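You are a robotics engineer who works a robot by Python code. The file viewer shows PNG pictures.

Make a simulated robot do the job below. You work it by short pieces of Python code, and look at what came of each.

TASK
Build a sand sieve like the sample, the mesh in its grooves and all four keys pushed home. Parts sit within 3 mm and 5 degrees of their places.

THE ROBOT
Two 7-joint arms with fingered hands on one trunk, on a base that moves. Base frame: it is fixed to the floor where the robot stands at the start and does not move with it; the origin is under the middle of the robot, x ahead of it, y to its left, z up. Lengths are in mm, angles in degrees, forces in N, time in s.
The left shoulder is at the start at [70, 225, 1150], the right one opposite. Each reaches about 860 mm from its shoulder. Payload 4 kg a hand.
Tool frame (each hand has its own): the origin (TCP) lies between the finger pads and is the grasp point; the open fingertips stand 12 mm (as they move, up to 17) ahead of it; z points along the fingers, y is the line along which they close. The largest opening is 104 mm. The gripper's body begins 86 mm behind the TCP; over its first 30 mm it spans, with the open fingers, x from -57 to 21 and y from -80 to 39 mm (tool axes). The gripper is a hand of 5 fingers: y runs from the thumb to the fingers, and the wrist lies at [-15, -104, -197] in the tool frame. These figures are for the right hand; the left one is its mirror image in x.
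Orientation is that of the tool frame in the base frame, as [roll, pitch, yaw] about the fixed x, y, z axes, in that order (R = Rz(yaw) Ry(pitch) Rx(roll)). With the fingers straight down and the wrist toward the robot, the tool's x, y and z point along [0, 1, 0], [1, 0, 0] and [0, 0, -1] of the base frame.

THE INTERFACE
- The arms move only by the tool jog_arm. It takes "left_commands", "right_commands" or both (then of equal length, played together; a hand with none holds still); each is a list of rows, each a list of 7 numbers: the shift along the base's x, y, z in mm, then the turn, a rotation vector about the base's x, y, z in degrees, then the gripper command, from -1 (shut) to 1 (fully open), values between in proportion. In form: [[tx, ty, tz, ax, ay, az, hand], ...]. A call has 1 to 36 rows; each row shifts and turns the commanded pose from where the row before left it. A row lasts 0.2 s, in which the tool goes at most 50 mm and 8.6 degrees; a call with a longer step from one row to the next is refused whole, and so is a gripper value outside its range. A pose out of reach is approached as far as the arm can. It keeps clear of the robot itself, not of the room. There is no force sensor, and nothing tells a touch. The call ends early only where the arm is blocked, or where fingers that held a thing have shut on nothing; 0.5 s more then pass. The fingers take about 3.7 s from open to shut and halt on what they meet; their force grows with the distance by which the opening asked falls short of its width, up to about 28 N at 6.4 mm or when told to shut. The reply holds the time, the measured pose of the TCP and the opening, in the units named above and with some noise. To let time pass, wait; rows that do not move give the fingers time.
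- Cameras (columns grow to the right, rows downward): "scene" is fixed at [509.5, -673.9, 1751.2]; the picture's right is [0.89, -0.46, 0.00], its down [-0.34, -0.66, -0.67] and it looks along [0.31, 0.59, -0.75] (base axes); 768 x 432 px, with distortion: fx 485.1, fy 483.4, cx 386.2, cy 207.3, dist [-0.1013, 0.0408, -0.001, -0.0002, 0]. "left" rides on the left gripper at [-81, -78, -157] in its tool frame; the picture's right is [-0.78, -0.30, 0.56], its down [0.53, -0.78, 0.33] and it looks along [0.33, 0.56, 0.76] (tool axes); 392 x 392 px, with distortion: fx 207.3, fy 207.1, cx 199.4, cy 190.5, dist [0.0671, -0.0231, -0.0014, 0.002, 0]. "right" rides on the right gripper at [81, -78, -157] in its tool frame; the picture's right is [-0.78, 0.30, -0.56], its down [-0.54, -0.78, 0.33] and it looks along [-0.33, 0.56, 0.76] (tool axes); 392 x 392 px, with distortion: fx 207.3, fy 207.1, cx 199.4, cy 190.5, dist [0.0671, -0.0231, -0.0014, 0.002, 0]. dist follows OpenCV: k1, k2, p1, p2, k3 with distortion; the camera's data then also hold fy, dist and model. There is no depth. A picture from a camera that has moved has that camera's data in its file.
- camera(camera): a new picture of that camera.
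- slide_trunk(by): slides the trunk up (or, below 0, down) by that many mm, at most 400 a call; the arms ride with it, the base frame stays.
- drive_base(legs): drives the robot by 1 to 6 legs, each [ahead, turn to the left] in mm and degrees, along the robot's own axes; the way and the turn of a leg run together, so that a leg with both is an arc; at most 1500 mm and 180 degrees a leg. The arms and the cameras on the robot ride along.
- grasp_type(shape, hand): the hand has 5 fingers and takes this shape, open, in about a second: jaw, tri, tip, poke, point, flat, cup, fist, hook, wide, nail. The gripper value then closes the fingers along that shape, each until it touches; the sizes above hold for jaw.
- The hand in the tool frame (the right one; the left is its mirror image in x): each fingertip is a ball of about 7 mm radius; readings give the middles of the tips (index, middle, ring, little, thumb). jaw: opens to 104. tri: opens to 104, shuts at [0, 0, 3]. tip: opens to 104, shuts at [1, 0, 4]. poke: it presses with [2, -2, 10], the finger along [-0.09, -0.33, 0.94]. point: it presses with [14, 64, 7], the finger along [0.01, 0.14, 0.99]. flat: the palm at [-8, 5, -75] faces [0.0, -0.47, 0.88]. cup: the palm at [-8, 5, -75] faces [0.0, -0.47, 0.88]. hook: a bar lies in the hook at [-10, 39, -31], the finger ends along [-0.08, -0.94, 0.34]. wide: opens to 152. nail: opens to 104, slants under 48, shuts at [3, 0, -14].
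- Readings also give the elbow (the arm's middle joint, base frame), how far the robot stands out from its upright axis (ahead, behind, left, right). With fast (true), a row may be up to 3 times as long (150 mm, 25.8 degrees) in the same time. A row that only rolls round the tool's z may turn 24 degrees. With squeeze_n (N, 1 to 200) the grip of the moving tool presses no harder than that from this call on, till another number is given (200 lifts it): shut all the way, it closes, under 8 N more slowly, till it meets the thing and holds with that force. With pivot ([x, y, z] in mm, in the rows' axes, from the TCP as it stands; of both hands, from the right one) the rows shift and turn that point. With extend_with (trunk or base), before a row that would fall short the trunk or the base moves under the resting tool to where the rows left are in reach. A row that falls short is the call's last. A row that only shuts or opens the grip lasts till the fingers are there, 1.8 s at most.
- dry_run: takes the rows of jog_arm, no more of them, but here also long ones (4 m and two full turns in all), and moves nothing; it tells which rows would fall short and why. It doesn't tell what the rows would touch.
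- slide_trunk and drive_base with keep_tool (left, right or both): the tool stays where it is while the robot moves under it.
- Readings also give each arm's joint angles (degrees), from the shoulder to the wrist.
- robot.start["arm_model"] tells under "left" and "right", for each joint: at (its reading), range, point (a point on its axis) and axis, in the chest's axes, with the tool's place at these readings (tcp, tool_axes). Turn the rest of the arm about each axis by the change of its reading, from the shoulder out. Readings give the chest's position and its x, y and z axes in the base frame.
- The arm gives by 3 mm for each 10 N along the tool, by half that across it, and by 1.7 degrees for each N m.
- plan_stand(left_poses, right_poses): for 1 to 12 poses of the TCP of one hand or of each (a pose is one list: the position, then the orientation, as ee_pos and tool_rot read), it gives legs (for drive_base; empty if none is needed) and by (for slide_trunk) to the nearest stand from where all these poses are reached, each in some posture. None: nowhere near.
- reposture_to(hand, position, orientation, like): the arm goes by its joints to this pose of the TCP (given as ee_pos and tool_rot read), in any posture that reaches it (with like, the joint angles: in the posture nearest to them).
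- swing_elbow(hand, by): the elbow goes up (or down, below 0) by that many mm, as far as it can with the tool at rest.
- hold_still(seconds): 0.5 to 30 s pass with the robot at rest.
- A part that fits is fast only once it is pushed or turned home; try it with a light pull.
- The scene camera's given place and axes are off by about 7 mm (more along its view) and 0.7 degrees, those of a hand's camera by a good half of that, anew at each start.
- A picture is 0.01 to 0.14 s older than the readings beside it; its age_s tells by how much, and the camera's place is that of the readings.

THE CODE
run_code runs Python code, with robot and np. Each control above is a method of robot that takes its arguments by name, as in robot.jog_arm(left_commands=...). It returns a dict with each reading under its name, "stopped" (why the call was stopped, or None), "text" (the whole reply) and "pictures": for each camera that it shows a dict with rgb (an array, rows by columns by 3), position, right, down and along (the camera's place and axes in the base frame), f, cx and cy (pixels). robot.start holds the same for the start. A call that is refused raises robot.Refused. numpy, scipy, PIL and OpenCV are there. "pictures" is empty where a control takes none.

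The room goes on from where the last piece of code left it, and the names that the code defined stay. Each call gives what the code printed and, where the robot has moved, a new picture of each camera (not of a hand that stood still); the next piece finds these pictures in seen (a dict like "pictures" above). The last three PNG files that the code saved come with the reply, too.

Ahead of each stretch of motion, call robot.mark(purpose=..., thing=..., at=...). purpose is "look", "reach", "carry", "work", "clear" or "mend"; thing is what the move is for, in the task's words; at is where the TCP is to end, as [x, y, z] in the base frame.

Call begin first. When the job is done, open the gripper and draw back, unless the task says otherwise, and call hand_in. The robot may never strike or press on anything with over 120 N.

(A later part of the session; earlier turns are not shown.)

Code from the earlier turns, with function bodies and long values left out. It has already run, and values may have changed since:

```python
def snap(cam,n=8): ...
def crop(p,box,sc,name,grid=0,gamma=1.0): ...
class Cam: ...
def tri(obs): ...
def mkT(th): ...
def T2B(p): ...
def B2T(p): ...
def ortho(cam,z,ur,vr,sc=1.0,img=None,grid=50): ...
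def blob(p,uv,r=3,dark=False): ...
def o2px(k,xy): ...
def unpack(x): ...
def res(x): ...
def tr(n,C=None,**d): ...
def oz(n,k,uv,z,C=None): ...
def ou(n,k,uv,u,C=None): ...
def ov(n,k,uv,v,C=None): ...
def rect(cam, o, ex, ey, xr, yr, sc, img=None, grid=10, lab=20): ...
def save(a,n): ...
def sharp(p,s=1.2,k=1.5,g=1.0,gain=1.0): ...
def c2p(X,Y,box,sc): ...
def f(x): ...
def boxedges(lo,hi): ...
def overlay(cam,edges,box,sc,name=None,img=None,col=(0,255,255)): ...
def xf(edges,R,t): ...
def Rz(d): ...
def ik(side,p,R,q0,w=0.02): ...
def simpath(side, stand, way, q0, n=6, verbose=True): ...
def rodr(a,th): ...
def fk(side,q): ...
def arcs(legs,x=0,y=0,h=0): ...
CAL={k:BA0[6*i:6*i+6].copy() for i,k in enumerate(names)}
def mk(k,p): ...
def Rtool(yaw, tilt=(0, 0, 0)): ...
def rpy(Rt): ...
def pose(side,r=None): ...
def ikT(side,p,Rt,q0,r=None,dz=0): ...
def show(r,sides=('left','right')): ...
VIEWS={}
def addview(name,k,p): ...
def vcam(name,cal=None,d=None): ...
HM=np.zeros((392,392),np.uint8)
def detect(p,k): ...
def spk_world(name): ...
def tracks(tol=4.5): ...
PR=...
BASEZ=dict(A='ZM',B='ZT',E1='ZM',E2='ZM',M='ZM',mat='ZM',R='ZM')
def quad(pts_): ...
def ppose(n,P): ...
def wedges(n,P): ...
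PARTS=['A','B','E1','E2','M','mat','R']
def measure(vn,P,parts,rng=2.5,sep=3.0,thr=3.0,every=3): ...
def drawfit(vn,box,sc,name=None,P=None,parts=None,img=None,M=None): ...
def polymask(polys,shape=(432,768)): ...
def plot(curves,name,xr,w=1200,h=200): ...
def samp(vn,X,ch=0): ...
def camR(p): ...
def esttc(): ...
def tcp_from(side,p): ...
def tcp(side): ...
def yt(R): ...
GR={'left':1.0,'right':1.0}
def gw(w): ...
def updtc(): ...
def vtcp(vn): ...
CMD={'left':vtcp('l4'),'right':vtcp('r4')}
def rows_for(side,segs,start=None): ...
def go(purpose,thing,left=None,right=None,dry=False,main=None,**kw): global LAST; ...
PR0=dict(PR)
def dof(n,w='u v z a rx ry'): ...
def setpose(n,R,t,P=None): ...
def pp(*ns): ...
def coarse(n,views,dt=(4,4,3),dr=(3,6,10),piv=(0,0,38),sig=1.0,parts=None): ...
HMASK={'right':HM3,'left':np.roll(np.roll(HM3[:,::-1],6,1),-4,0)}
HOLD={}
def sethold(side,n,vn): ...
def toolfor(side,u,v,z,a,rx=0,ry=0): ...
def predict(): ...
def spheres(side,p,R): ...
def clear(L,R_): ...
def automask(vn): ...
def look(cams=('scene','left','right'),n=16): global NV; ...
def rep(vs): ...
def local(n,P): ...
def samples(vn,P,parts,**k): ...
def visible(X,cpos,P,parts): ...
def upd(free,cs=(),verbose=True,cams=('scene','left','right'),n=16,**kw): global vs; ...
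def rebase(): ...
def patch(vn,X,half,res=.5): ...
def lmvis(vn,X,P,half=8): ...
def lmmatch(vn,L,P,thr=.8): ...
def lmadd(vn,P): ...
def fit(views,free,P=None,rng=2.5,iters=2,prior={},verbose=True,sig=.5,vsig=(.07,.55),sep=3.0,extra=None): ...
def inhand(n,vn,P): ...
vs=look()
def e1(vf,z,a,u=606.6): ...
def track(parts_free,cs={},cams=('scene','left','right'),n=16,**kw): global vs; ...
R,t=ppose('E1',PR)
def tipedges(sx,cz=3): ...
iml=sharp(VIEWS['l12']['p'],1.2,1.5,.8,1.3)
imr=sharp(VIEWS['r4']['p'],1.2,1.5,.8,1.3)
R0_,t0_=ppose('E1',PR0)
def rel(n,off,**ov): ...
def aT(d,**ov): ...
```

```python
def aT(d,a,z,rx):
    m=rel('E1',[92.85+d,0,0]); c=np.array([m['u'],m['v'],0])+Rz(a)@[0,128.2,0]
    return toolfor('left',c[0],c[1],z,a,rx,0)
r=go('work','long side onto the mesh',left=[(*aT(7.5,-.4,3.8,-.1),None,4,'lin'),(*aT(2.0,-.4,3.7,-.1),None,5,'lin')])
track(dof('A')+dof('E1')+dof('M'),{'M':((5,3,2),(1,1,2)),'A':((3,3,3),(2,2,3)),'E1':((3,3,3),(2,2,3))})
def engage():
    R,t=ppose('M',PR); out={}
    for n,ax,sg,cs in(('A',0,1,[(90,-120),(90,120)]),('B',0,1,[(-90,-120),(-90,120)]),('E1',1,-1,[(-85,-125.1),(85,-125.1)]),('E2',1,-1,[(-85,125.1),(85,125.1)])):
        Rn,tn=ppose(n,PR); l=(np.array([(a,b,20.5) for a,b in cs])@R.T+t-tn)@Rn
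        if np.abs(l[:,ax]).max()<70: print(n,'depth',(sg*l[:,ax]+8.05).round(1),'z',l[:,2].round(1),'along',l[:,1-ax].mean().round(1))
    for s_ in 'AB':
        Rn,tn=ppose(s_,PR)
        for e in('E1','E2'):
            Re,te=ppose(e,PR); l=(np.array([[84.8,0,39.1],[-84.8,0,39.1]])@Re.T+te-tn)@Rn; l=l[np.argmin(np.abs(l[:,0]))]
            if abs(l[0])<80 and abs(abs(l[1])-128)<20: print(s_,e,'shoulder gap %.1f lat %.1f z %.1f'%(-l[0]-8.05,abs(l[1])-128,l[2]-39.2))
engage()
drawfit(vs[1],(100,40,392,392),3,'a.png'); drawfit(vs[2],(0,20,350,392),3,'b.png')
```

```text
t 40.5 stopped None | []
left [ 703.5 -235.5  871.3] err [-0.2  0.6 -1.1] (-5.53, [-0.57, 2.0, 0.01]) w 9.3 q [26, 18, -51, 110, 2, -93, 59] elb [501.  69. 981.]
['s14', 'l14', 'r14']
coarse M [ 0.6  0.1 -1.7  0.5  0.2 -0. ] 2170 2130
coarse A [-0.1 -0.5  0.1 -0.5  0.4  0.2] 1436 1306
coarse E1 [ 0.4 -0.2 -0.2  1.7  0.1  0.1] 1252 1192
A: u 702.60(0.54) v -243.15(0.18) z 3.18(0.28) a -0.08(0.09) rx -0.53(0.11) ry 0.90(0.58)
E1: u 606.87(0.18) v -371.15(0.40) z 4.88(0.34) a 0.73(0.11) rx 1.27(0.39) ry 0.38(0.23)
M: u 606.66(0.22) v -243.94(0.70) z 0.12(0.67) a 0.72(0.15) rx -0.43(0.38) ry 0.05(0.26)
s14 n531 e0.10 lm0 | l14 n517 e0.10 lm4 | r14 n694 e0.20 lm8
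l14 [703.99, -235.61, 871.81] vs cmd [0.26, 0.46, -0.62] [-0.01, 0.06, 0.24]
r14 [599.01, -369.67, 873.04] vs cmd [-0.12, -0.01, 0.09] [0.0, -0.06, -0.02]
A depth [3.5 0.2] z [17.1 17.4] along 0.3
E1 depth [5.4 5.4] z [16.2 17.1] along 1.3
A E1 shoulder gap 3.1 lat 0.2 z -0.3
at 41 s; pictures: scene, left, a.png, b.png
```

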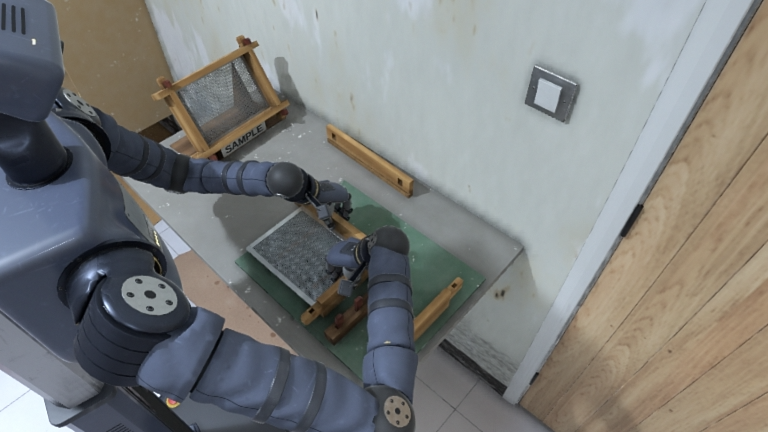

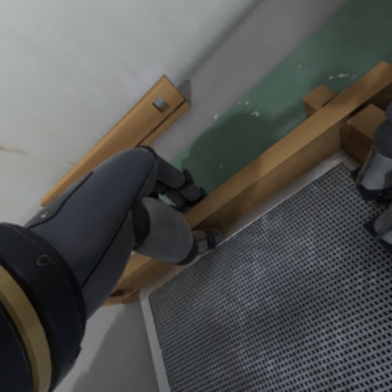

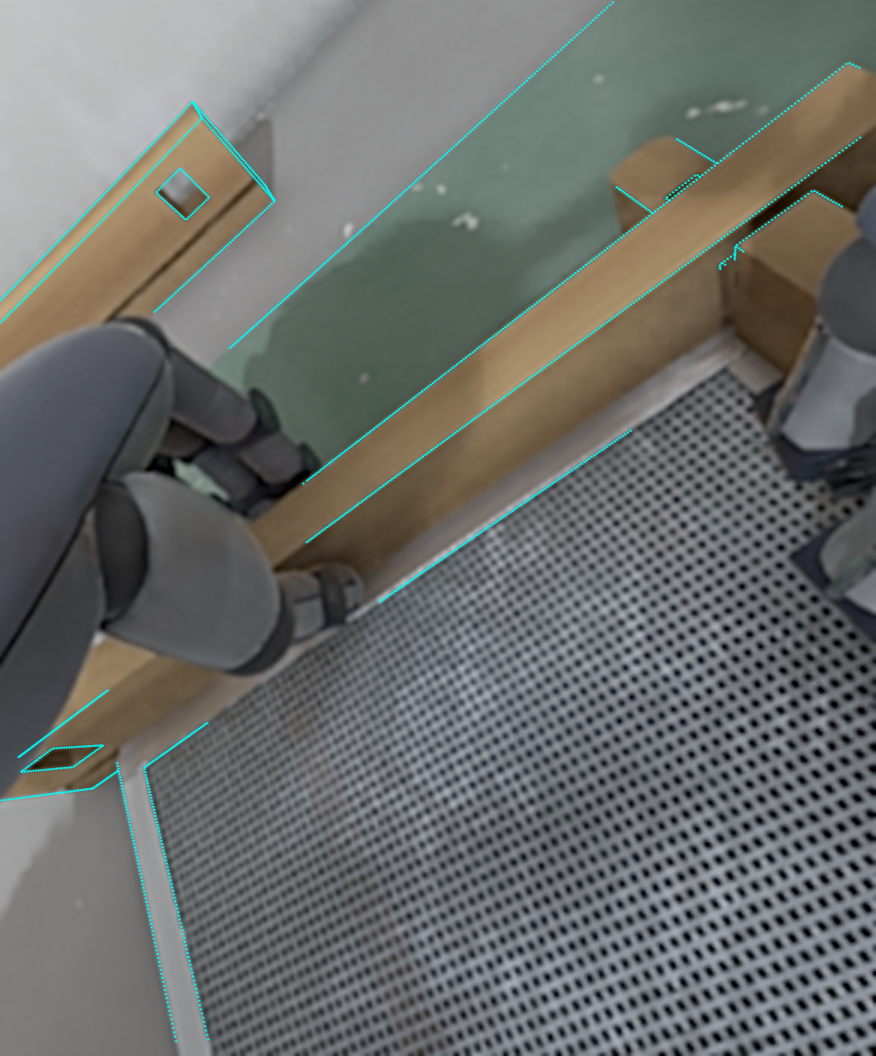

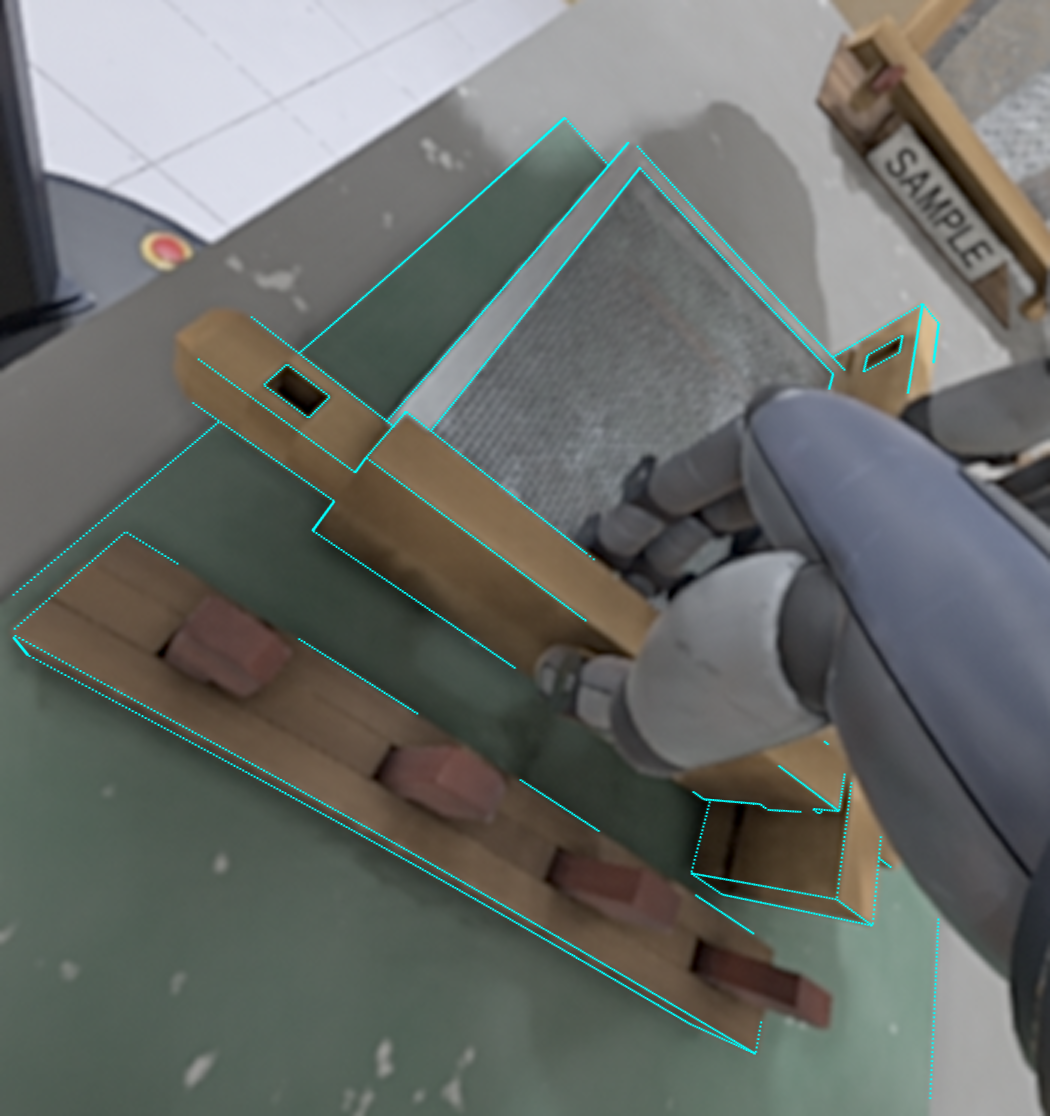

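```python
PR['A_ry']=.4; PR['A_u']+=.4; rebase()
r=go('work','long side onto the mesh',left=[(*aT(-1.0,.9,3.8,-.2),None,6,'lin')])
track(dof('A')+dof('E1')+dof('M'),{'M':((5,3,1),(1,1,2)),'A':((3,3,3),(2,2,3)),'E1':((3,3,3),(2,2,3))}); engage()
drawfit(vs[1],(100,40,392,392),3,'a.png'); drawfit(vs[2],(0,20,350,392),3,'b.png')
```

```text
t 42.2 stopped None | []
left [ 697.1 -234.7  871.3] err [-0.2 -0.2 -1.1] (-4.95, [-0.59, 1.87, 0.01]) w 9.6 q [26, 18, -52, 111, 2, -94, 60] elb [498.  69. 980.]
['s15', 'l15', 'r15']
coarse M [-1.9 -0.8 -0.8  0.2  0.   0.6] 2046 1732
coarse A [ 0.7 -0.6 -0.2 -0.3 -0.7  0.5] 1359 1202
coarse E1 [ 0.4 -0.4 -0.4  0.4 -0.1  0.6] 1219 1018
A: u 696.74(0.46) v -242.08(0.18) z 3.87(0.28) a 1.46(0.08) rx -0.44(0.11) ry -0.12(0.46)
E1: u 607.00(0.17) v -371.16(0.42) z 4.95(0.40) a 1.38(0.11) rx 1.11(0.42) ry 0.11(0.23)
M: u 604.05(0.22) v -244.27(0.70) z 0.10(0.64) a 1.48(0.15) rx -0.31(0.36) ry 0.10(0.27)
s15 n526 e0.10 lm0 | l15 n520 e0.10 lm4 | r15 n703 e0.20 lm8
l15 [697.37, -234.47, 872.44] vs cmd [0.09, -0.01, -0.03] [-0.32, 0.31, -0.38]
r15 [598.99, -369.57, 873.04] vs cmd [-0.02, 0.1, 0.0] [-0.01, 0.01, 0.06]
A depth [5.4 5.4] z [16.3 16.8] along 0.2
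E1 depth [5.9 5.7] z [16.3 16.2] along 0.3
A E1 shoulder gap 0.0 lat -0.1 z -0.1
at 42 s; pictures: scene, left, a.png, b.png
```

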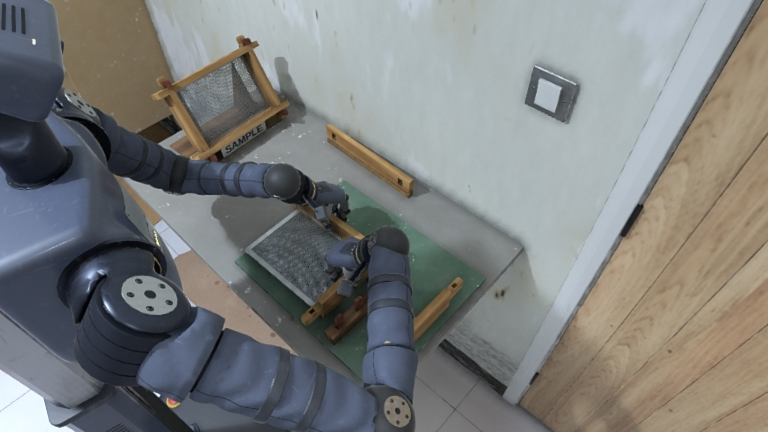

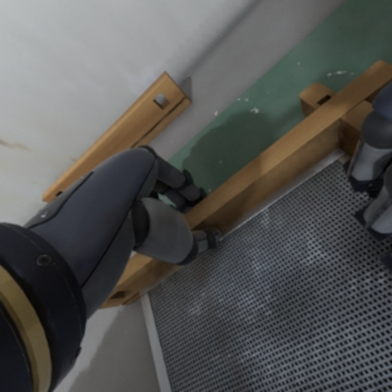

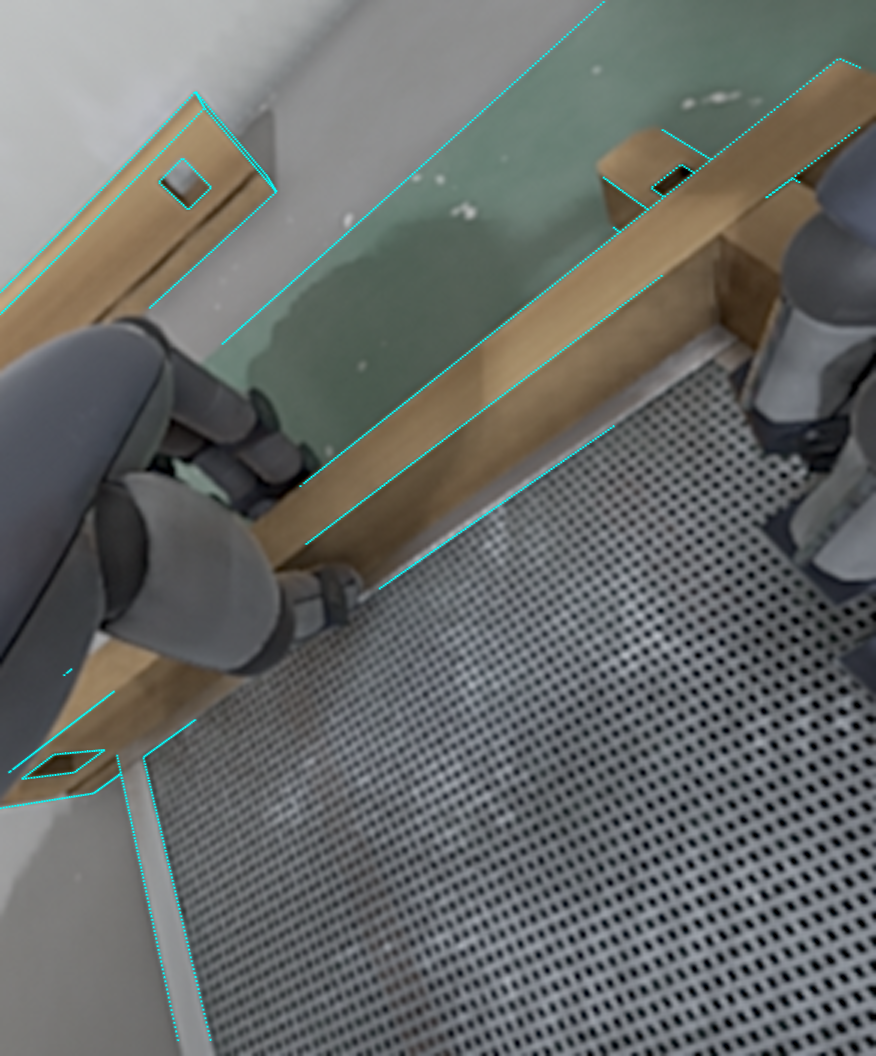

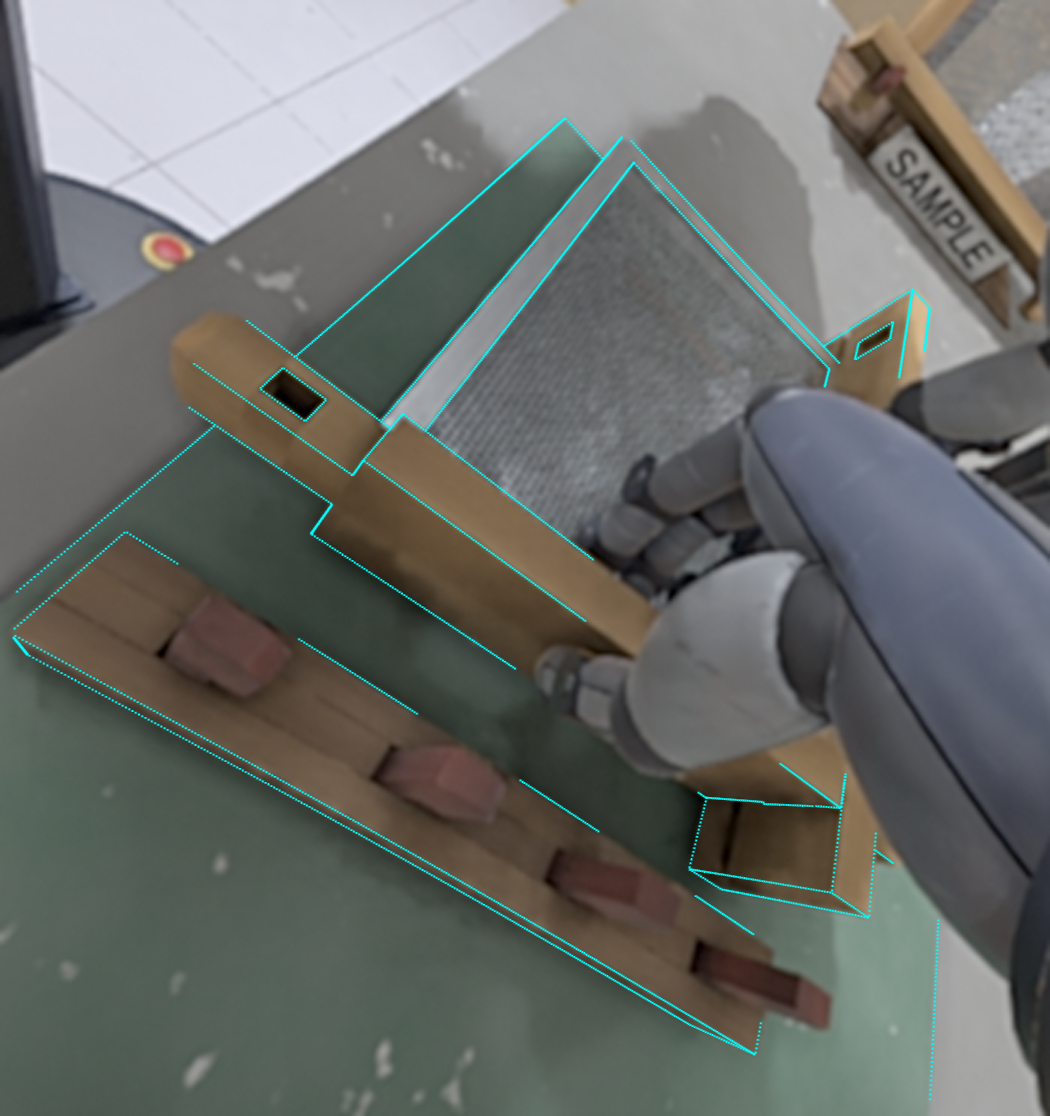

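```python
r=go('clear','end rail',right=[(None,None,30,1)]); del HOLD['right']; print(r['right_fingertips'])
track(dof('A')+dof('E1')+dof('M'),{'M':((3,3,1),(1,1,2)),'A':((3,3,3),(2,2,3)),'E1':((3,4,4),(3,3,4))}); engage()
drawfit(vs[2],(0,20,350,392),3,'b.png')
```

```text
t 43.5 stopped None | []
right [ 599.2 -369.3  873.2] err [0.2 0.3 0.2] (96.09, [-0.61, -0.02, -0.0]) w 29.3 q [49, 42, -70, 102, 90, -67, -60] elb [ 387. -667. 1097.]
[[6.2, 21.5, 3.4], [-10.8, 21.3, 4.2], [-28.4, 22.3, -0.3], [-43.2, 25.3, -13.0], [-0.3, -24.3, 3.0]]
['s16', 'l16', 'r16']
coarse M [ 0.3 -1.1 -0.3  1.  -0.1 -0. ] 2078 2006
coarse A [ 0.7 -0.9 -0.5  0.9  0.  -0.2] 1387 1194
coarse E1 [-0.  -0.3 -3.9 -0.4 -0.2 -0.3] 1250 933
A: u 696.35(0.51) v -241.69(0.19) z 3.75(0.29) a 1.39(0.09) rx 0.62(0.12) ry 0.31(0.51)
E1: u 606.62(0.17) v -371.45(0.37) z 2.01(0.43) a 1.31(0.12) rx 0.60(0.38) ry -0.05(0.24)
M: u 603.80(0.22) v -243.89(0.70) z 0.29(0.64) a 1.52(0.15) rx 0.62(0.36) ry 0.12(0.27)
s16 n531 e0.10 lm0 | l16 n516 e0.10 lm4 | r16 n699 e0.20 lm8
l16 [697.17, -234.59, 872.53] vs cmd [-0.2, -0.12, 0.09] [0.06, 0.02, -0.01]
r16 [599.15, -369.53, 873.52] vs cmd [0.16, 0.05, 0.48] [0.0, 0.0, -0.03]
A depth [5.7 5.1] z [16.9 16.9] along 0.2
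E1 depth [5.9 5.3] z [17.6 17.1] along 0.6
A E1 shoulder gap 0.2 lat -0.3 z -0.4
at 44 s; pictures: scene, right, b.png
```

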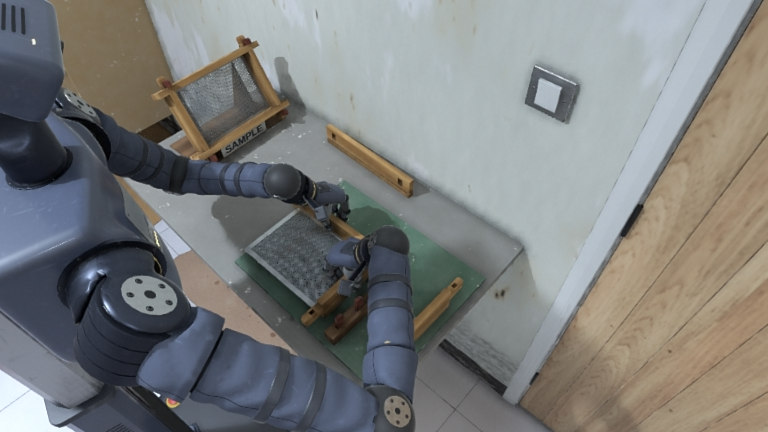

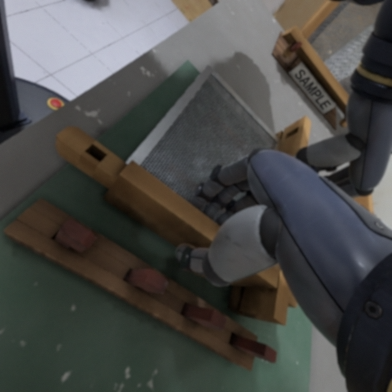

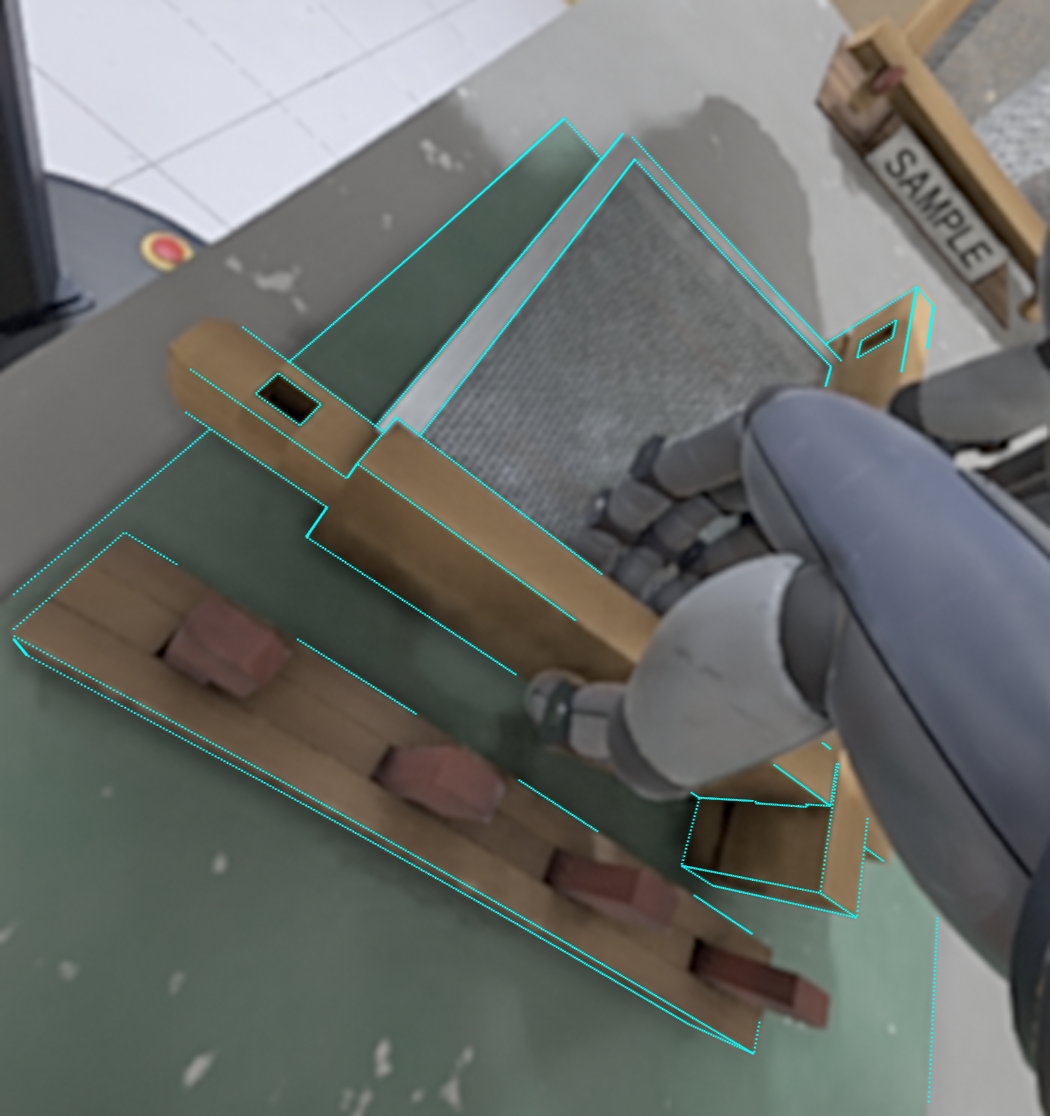

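```python
_local2=local
def local(n,P):
    if n[0]=='K':
        w,h,t,c,s,L=P['kW'],P['kH'],P['kT']/2,P['kC'],P['kS'],P['kL']
        poly=[(0,-L),(0,h),(w-c,h),(w,h-P['kC2']),(w,0),(s,0),(P['kS2'],-L)]
        e=[]
        for y in(-t,t): e+=[(np.array([poly[i][0],y,poly[i][1]]),np.array([poly[(i+1)%7][0],y,poly[(i+1)%7][1]])) for i in range(7)]
        e+=[(np.array([x,-t,z]),np.array([x,t,z])) for x,z in poly]
        return e,[([0,-t,0],[w,t,h-P['kC2']]),([0,-t,0],[w-c,t,h]),([0,-t,0],[w-c/2,t,h-P['kC2']/2]),([0,-t,-L],[P['kS2'],t,0])]
    return _local2(n,P)
KEYS_IN=[]
kp=dict(kW=17.5,kH=30,kT=7.2,kC=5.5,kC2=6,kS=10,kS2=9,kL=30)
for i,u in enumerate((518.3,573,627.5,682.5)):
    n='K%d'%(i+1); BASEZ[n]='ZM'; kp.update({n+'_u':u,n+'_v':-427.2,n+'_z':35,n+'_a':0,n+'_rx':0,n+'_ry':2})
PR.update(kp); PK=dict(PR); KS=['K1','K2','K3','K4']
for v in('r4','r3'): pass
vv={v:['R']+KS for v in['r2','r3','r4','r7','r8','r9','r12','r16']}
sv={v:VIEWS[v]['d'].copy() for v in vv}
def fitfix(views,free,P,**k):
    # cameras held as they are
    sv={v:(VIEWS[v]['k'],VIEWS[v]['d'].copy()) for v in views}; cs=CAL['scene'].copy()
    try:
        for v in views:
            if 'mask' not in VIEWS[v]: VIEWS[v]['mask']=HMASK.get(VIEWS[v]['k'])
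            VIEWS[v]['d']=VIEWS[v]['d']+CAL[VIEWS[v]['k']]-cs; VIEWS[v]['k']='scene'
        return fit(views,free,P=P,**k)
    finally:
        for v in views: VIEWS[v]['k'],VIEWS[v]['d']=sv[v]
fitfix(vv,['kW','kH','kT','kC','kC2']+sum([dof(n) for n in KS],[]),PK,iters=3,rng=2)
for k in kp: PR[k]=PK[k]
PARTS=PARTS+KS
a=drawfit('r16',(40,205,290,375),5,parts=['R']+KS,img=sharp(VIEWS['r16']['p'],1.2,1.5,.6,1.3)); b=drawfit('r4',(90,60,215,160),10,parts=['R']+KS); save(a,'a.png'); save(b,'b.png')
```

```text
kW: kW 17.86(0.18)
kH: kH 29.12(0.62)
kT: kT 7.54(0.10)
kC: kC 4.71(0.36)
kC2: kC2 4.80(0.66)
K1: u 517.96(0.13) v -427.40(0.34) z 35.77(0.62) a -0.56(1.31) rx -0.84(0.54) ry 2.28(0.45)
K2: u 572.67(0.33) v -427.35(0.30) z 36.11(0.68) a -0.67(1.14) rx -0.43(0.52) ry 3.09(0.93)
K3: u 626.96(0.42) v -428.23(0.20) z 36.97(0.83) a 2.02(0.99) rx -1.26(0.64) ry 3.49(1.31)
K4: u 682.79(1.11) v -427.64(0.30) z 36.66(0.99) a 0.73(0.54) rx -0.09(0.57) ry 2.12(1.25)
r2 n154 e0.10 lm0 | r3 n189 e0.20 lm0 | r4 n175 e0.12 lm0 | r7 n308 e0.21 lm0 | r8 n326 e0.22 lm0 | r9 n343 e0.30 lm0 | r12 n292 e0.30 lm0 | r16 n289 e0.30 lm0
at 44 s; pictures: a.png, b.png
```

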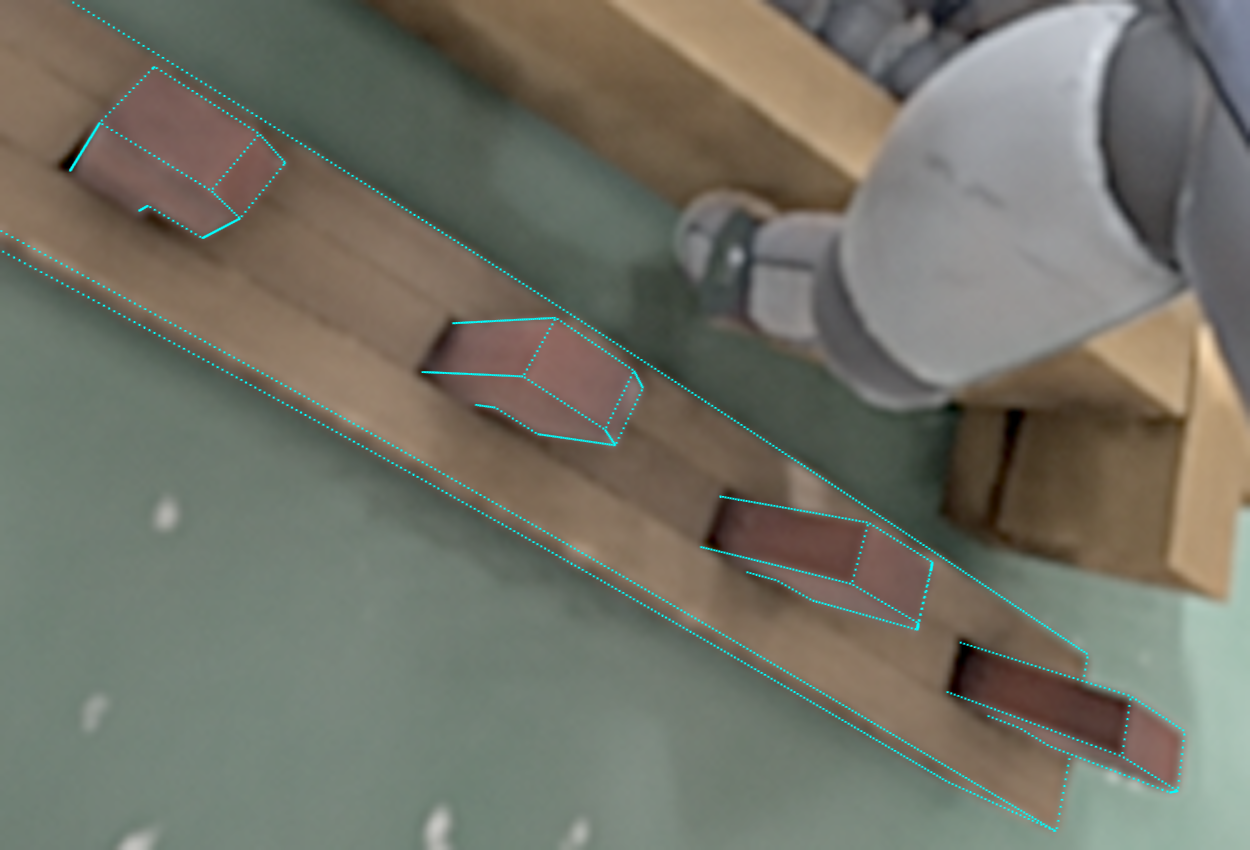

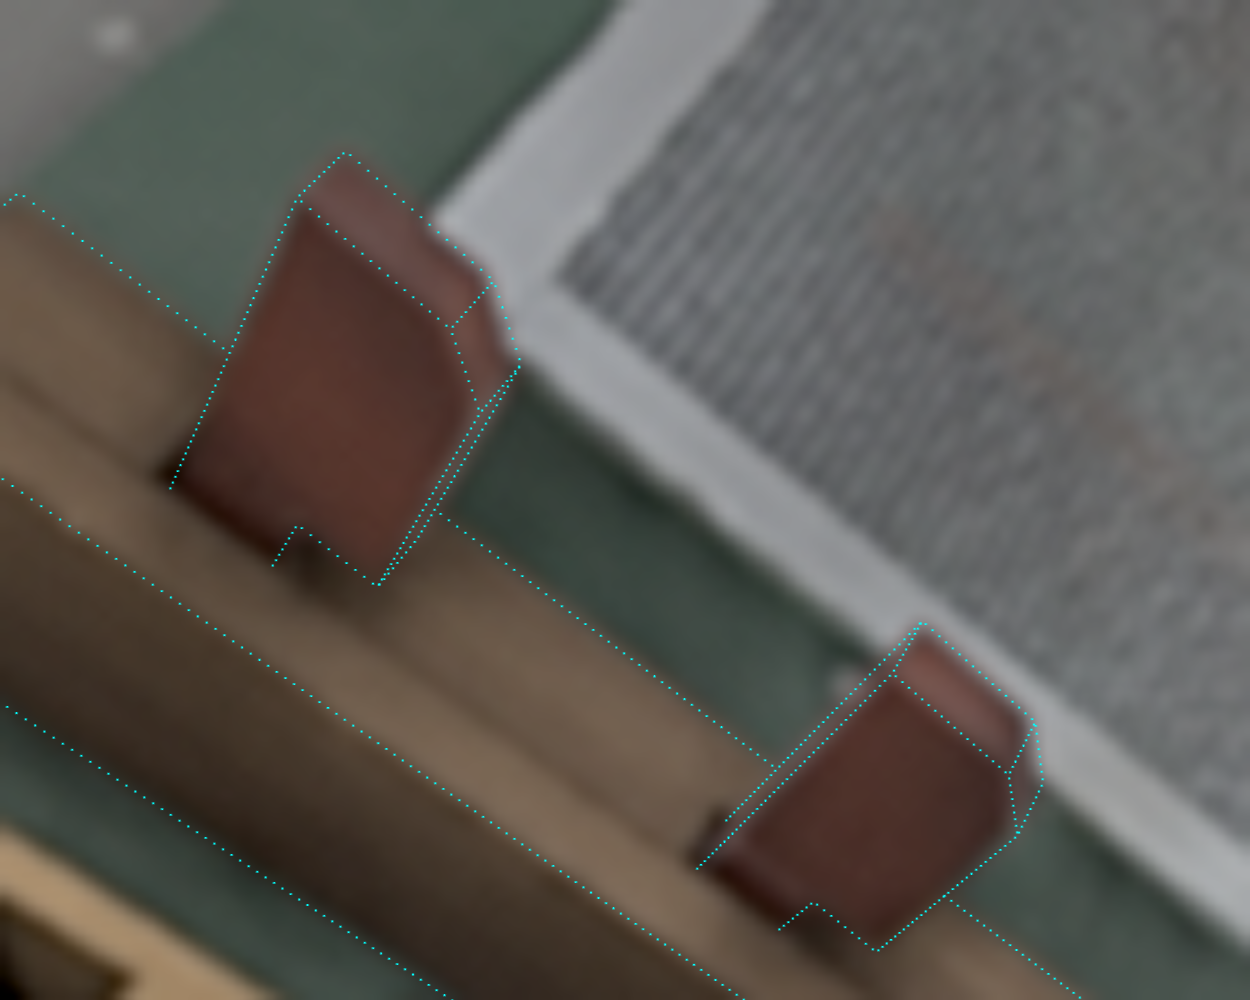

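```python
p,R=CMD['right']
r=go('reach','key',right=[(p+[0,0,48],None,None,4),([528,-427.3,930],Rtool(90),None,5)])
r=robot.grasp_type(shape='tip',hand='right'); LAST=r; GR['right']=1.0; show(r,['right'])
vs=look(('right',)); crop(sharp(VIEWS[vs[0]]['p'],1.2,1,.7),(0,0,392,392),3,'a.png')
```

```text
t 45.7 stopped None | []
right [ 528.3 -426.6  927.9] err [ 0.3  0.7 -2.1] (89.96, [-0.22, -0.07, 0.0]) w 29.3 q [46, 62, -65, 121, 95, -64, -54] elb [ 306. -730. 1148.]
t 46.6 stopped None
right [ 528.8 -425.6  927.7] yaw 90.0 tilt [-0.2  0.1 -0. ] w 91.6 q [46.6, 61.5, -65.2, 120.9, 95.0, -63.7, -54.2] elb [ 306.  -730.1 1148.3]
   tips [[0.3, 58.1, 2.5], [-9.5, -3.0, -44.5], [-25.2, -7.7, -52.5], [-36.9, -9.3, -56.5], [-0.1, -59.4, 1.2]]
['r17']
at 48 s; pictures: scene, right, a.png
```

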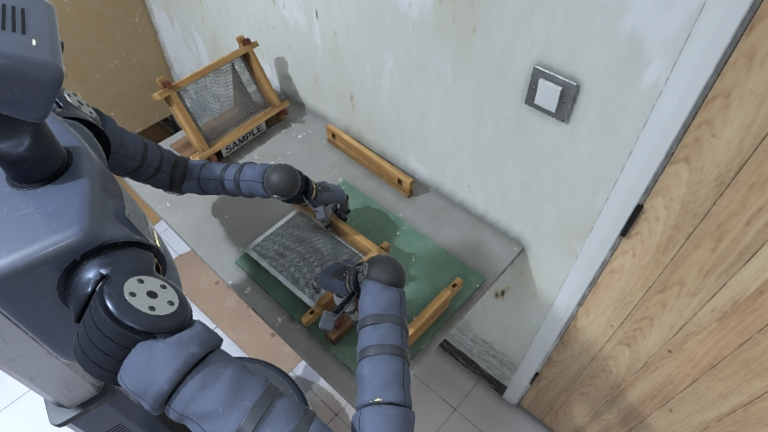

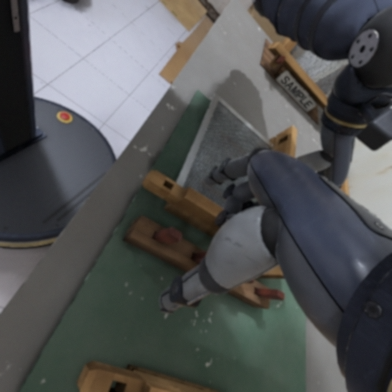

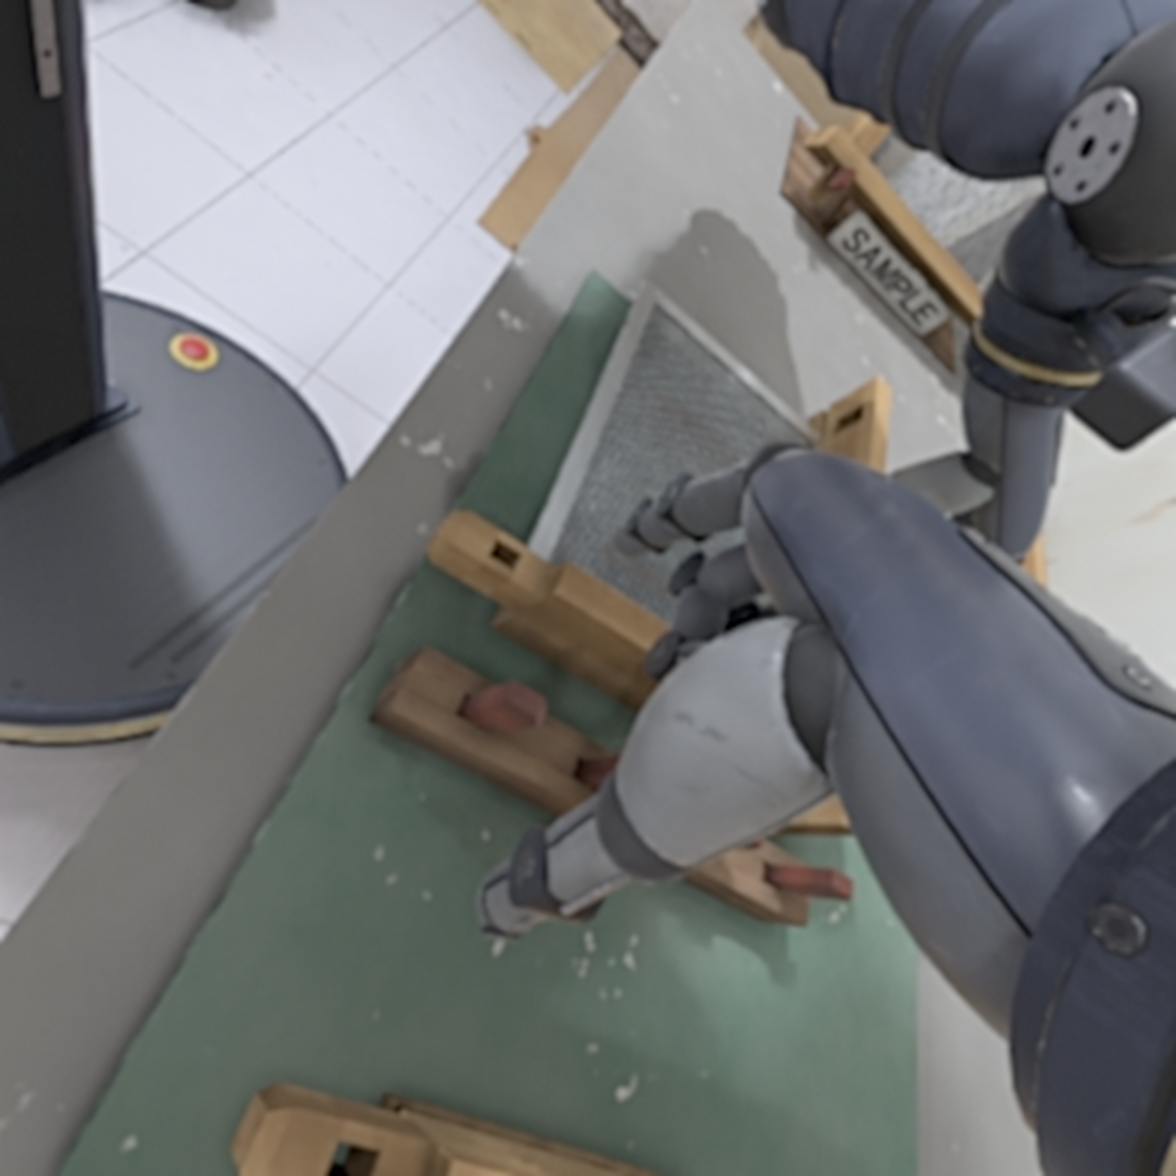

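```python
VIEWS[vs[0]]['mask']|=HM
fit({v:PARTS for v in vs},dof('E1')+dof('K1'),iters=2); rep(vs); rebase()
def keygrip(n,yaw=90,x=7.5,z=20):
    R,t=ppose(n,PR); Rt=Rtool(yaw); return t+R@[x,0,z]-Rt@[.5,-.4,3.5],Rt
p,R=keygrip('K1'); print(p)
r=go('reach','key',right=[(p+[0,0,18],R,18,12,'lin'),(p,R,None,5)]); print(r['right_fingertips'])
track(dof('E1')+dof('K1'),cams=('right',)); print(keygrip('K1')[0]-CMD['right'][0])
drawfit(vs[0],(120,150,270,300),7,'a.png')
```

```text
E1: u 607.15(1.00) v -372.47(2.22) z 1.94(2.65) a 0.77(0.89) rx 1.14(1.08) ry -0.30(0.77)
K1: u 517.56(1.82) v -426.80(1.92) z 35.91(4.41) a -0.65(4.52) rx 0.59(2.33) ry 3.89(3.43)
r17 n527 e0.20 lm14
r17 [528.19, -426.76, 928.59] vs cmd [0.19, 0.54, -1.41] [-0.29, -0.01, 0.04]
[ 526.9 -426.7  886.7]
t 51.6 stopped None | []
right [ 527.3 -426.3  885.9] err [ 0.4  0.4 -0.8] (90.11, [0.13, -0.01, -0.0]) w 17.1 q [42, 60, -67, 117, 92, -60, -59] elb [ 303. -724. 1133.]
[[0.0, 16.2, 3.9], [-8.3, -4.4, -46.8], [-24.7, -6.7, -54.6], [-36.1, -8.0, -62.4], [-0.3, -17.7, 2.9]]
['r18']
E1: u 606.98(1.25) v -371.60(2.46) z 1.96(2.46) a 1.06(1.34) rx 0.99(1.20) ry -0.44(0.93)
K1: u 517.72(2.39) v -426.89(2.45) z 36.48(4.20) a 0.49(4.44) rx 0.83(3.58) ry 4.32(3.84)
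r18 n493 e0.20 lm16
r18 [527.05, -426.51, 885.65] vs cmd [0.15, 0.17, -1.04] [0.07, 0.06, 0.09]
[ 0.2 -0.2  1.5]
at 52 s; pictures: scene, right, a.png
```

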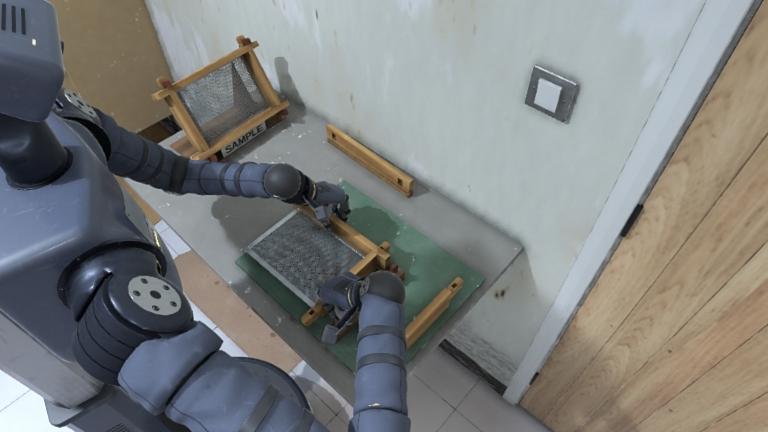

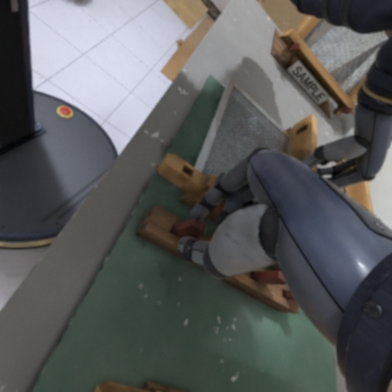

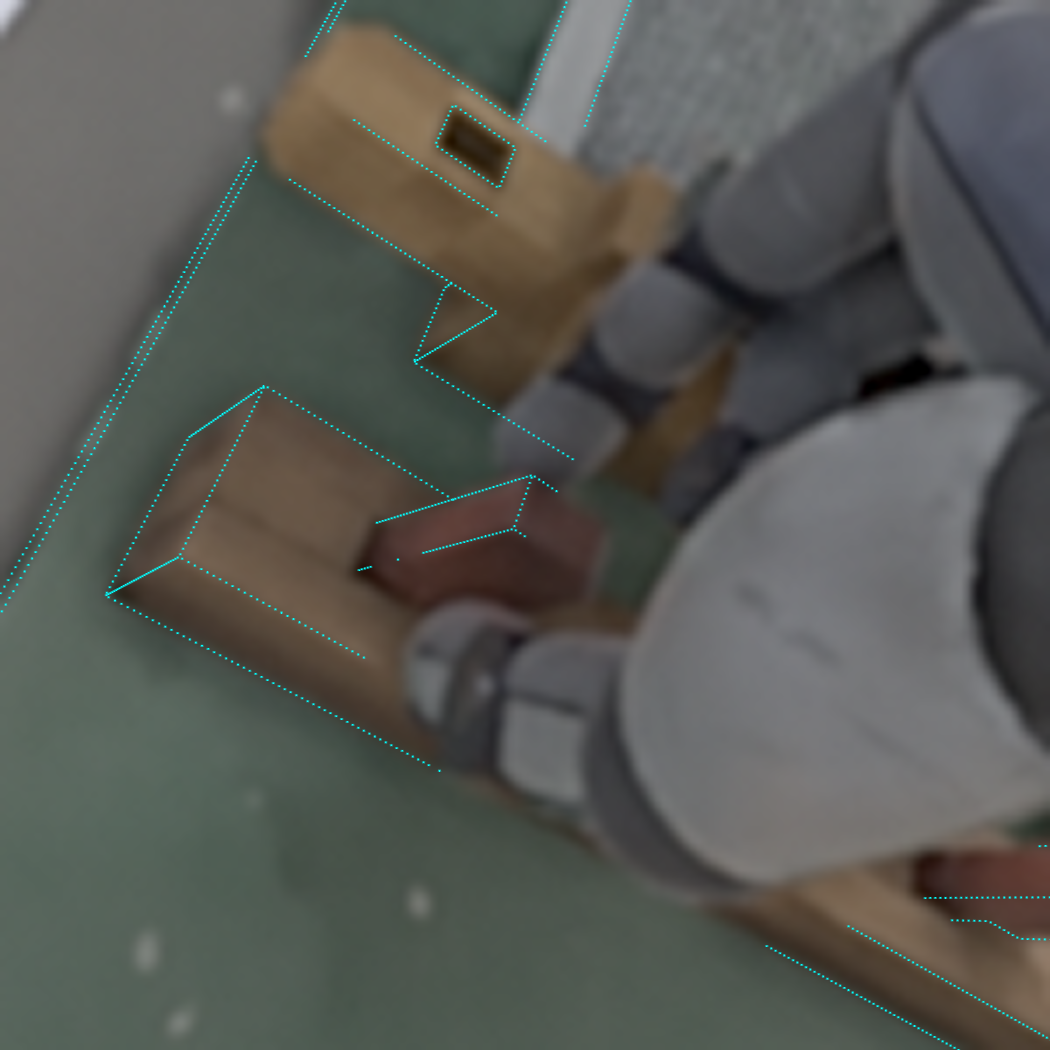

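```python
HM4=polymask([[(188,212),(203,190),(220,172),(255,144),(300,156),(392,217),(392,392),(335,392),(332,350),(300,310),(275,264),(250,276),(222,281),(203,270),(180,252),(180,230),(207,234),(209,218),(198,214)]],(392,392))
HMASK['right']=HM4
for k in dof('K1'): PR[k]=PK[k]
PR.update(E1_u=606.62,E1_v=-371.45,E1_z=2.01,E1_a=1.31,E1_rx=.6,E1_ry=-.05)
r=go('reach','key',right=[(None,None,0,1)],squeeze_n=10); print(r['right_fingertips'])
vs=look(('right',)); sethold('right','K1',vs[0])
a=drawfit(vs[0],(150,180,240,270),7)
p,R=CMD['right']
r=go('carry','key',right=[(p+[1,0,32],None,None,5)]); print(r['right_fingertips'])
vs=look(('right',)); predict(); b=drawfit(vs[0],(150,180,240,270),7); save(np.hstack([a,b]),'a.png')
```

```text
t 53.1 stopped None | []
right [ 527.2 -426.4  886.1] err [0.2 0.1 0.5] (90.08, [0.14, -0.03, -0.0]) w 3.5 q [42, 60, -67, 117, 92, -60, -59] elb [ 302. -722. 1130.]
[[0.8, 8.4, 4.4], [-9.7, -2.7, -52.9], [-25.1, -7.0, -60.6], [-35.9, -7.8, -65.8], [0.4, -9.7, 2.9]]
['r19']
t 54.5 stopped None | []
right [ 528.3 -426.4  918.1] err [0.2 0.1 0.4] (90.05, [0.08, 0.02, 0.0]) w 3.7 q [45, 61, -65, 120, 95, -63, -56] elb [ 305. -729. 1140.]
[[0.8, 8.4, 4.4], [-8.0, -1.9, -57.7], [-24.4, -4.7, -64.8], [-37.4, -6.6, -70.5], [0.4, -9.7, 2.9]]
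['r20']
at 55 s; pictures: scene, right, a.png
```

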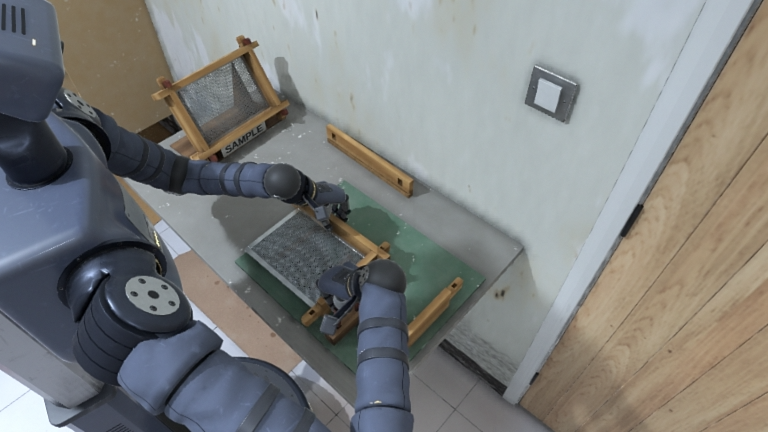

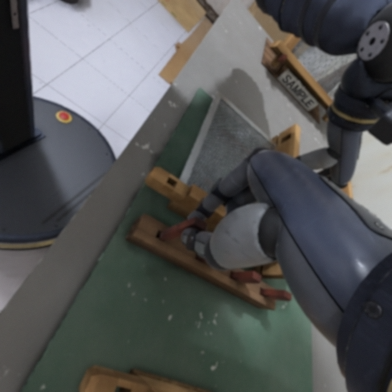

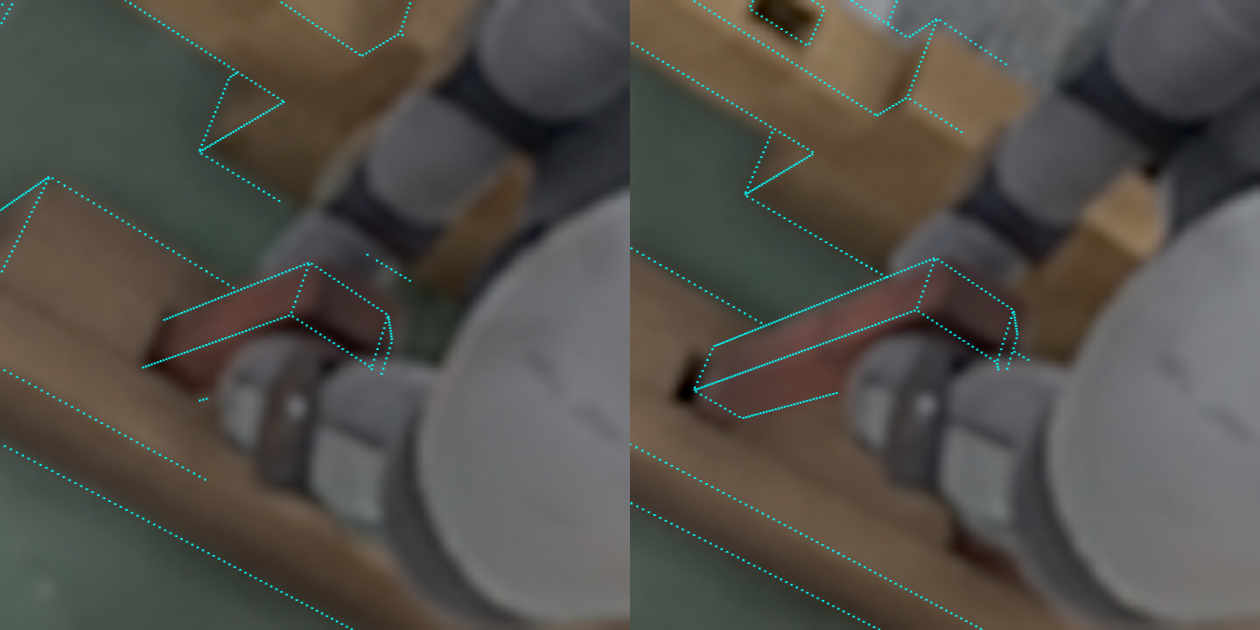

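```python
PR['kL']=33
h=rel('E1',[104,0,49.85+42],rx=0,ry=0); print(h)
tg=toolfor('right',**h); mid=toolfor('right',690,-420,110,0.5)
print([clear(CMD['left'],(CMD['right'][0]*(1-a)+mid[0]*a+[0,0,40*(1-a)],mid[1]))[0] for a in np.linspace(0,1,6)],clear(CMD['left'],toolfor('right',712,-372,108,1)),clear(CMD['left'],tg))
r=go('carry','key',right=[(*toolfor('right',528,-427,108,0),None,3),(*mid,None,6),(*toolfor('right',712,-372,106,1),None,3),(*tg,None,3)])
vs=look(); predict()
drawfit(vs[1],(240,0,392,150),7,'a.png'); drawfit(vs[2],(110,170,260,300),7,'b.png')
```

```text
{'u': np.float64(710.5126147543339), 'v': np.float64(-370.03480928276525), 'z': np.float64(93.97055858215208), 'a': 1.31, 'rx': 0, 'ry': 0}
[np.float64(52.4), np.float64(40.3), np.float64(38.5), np.float64(37.9), np.float64(46.0), np.float64(64.3)] (np.float64(56.3), (np.int64(19), np.int64(0))) (np.float64(56.7), (np.int64(19), np.int64(0)))
t 58.0 stopped None | []
right [ 718.4 -368.5  945.5] err [-0.7  0.5  0.7] (91.66, [1.36, -2.38, -0.03]) w 3.7 q [61, 31, -66, 82, 97, -73, -63] elb [ 459. -628. 1124.]
['s21', 'l21', 'r21']
at 58 s; pictures: scene, right, a.png, b.png
```

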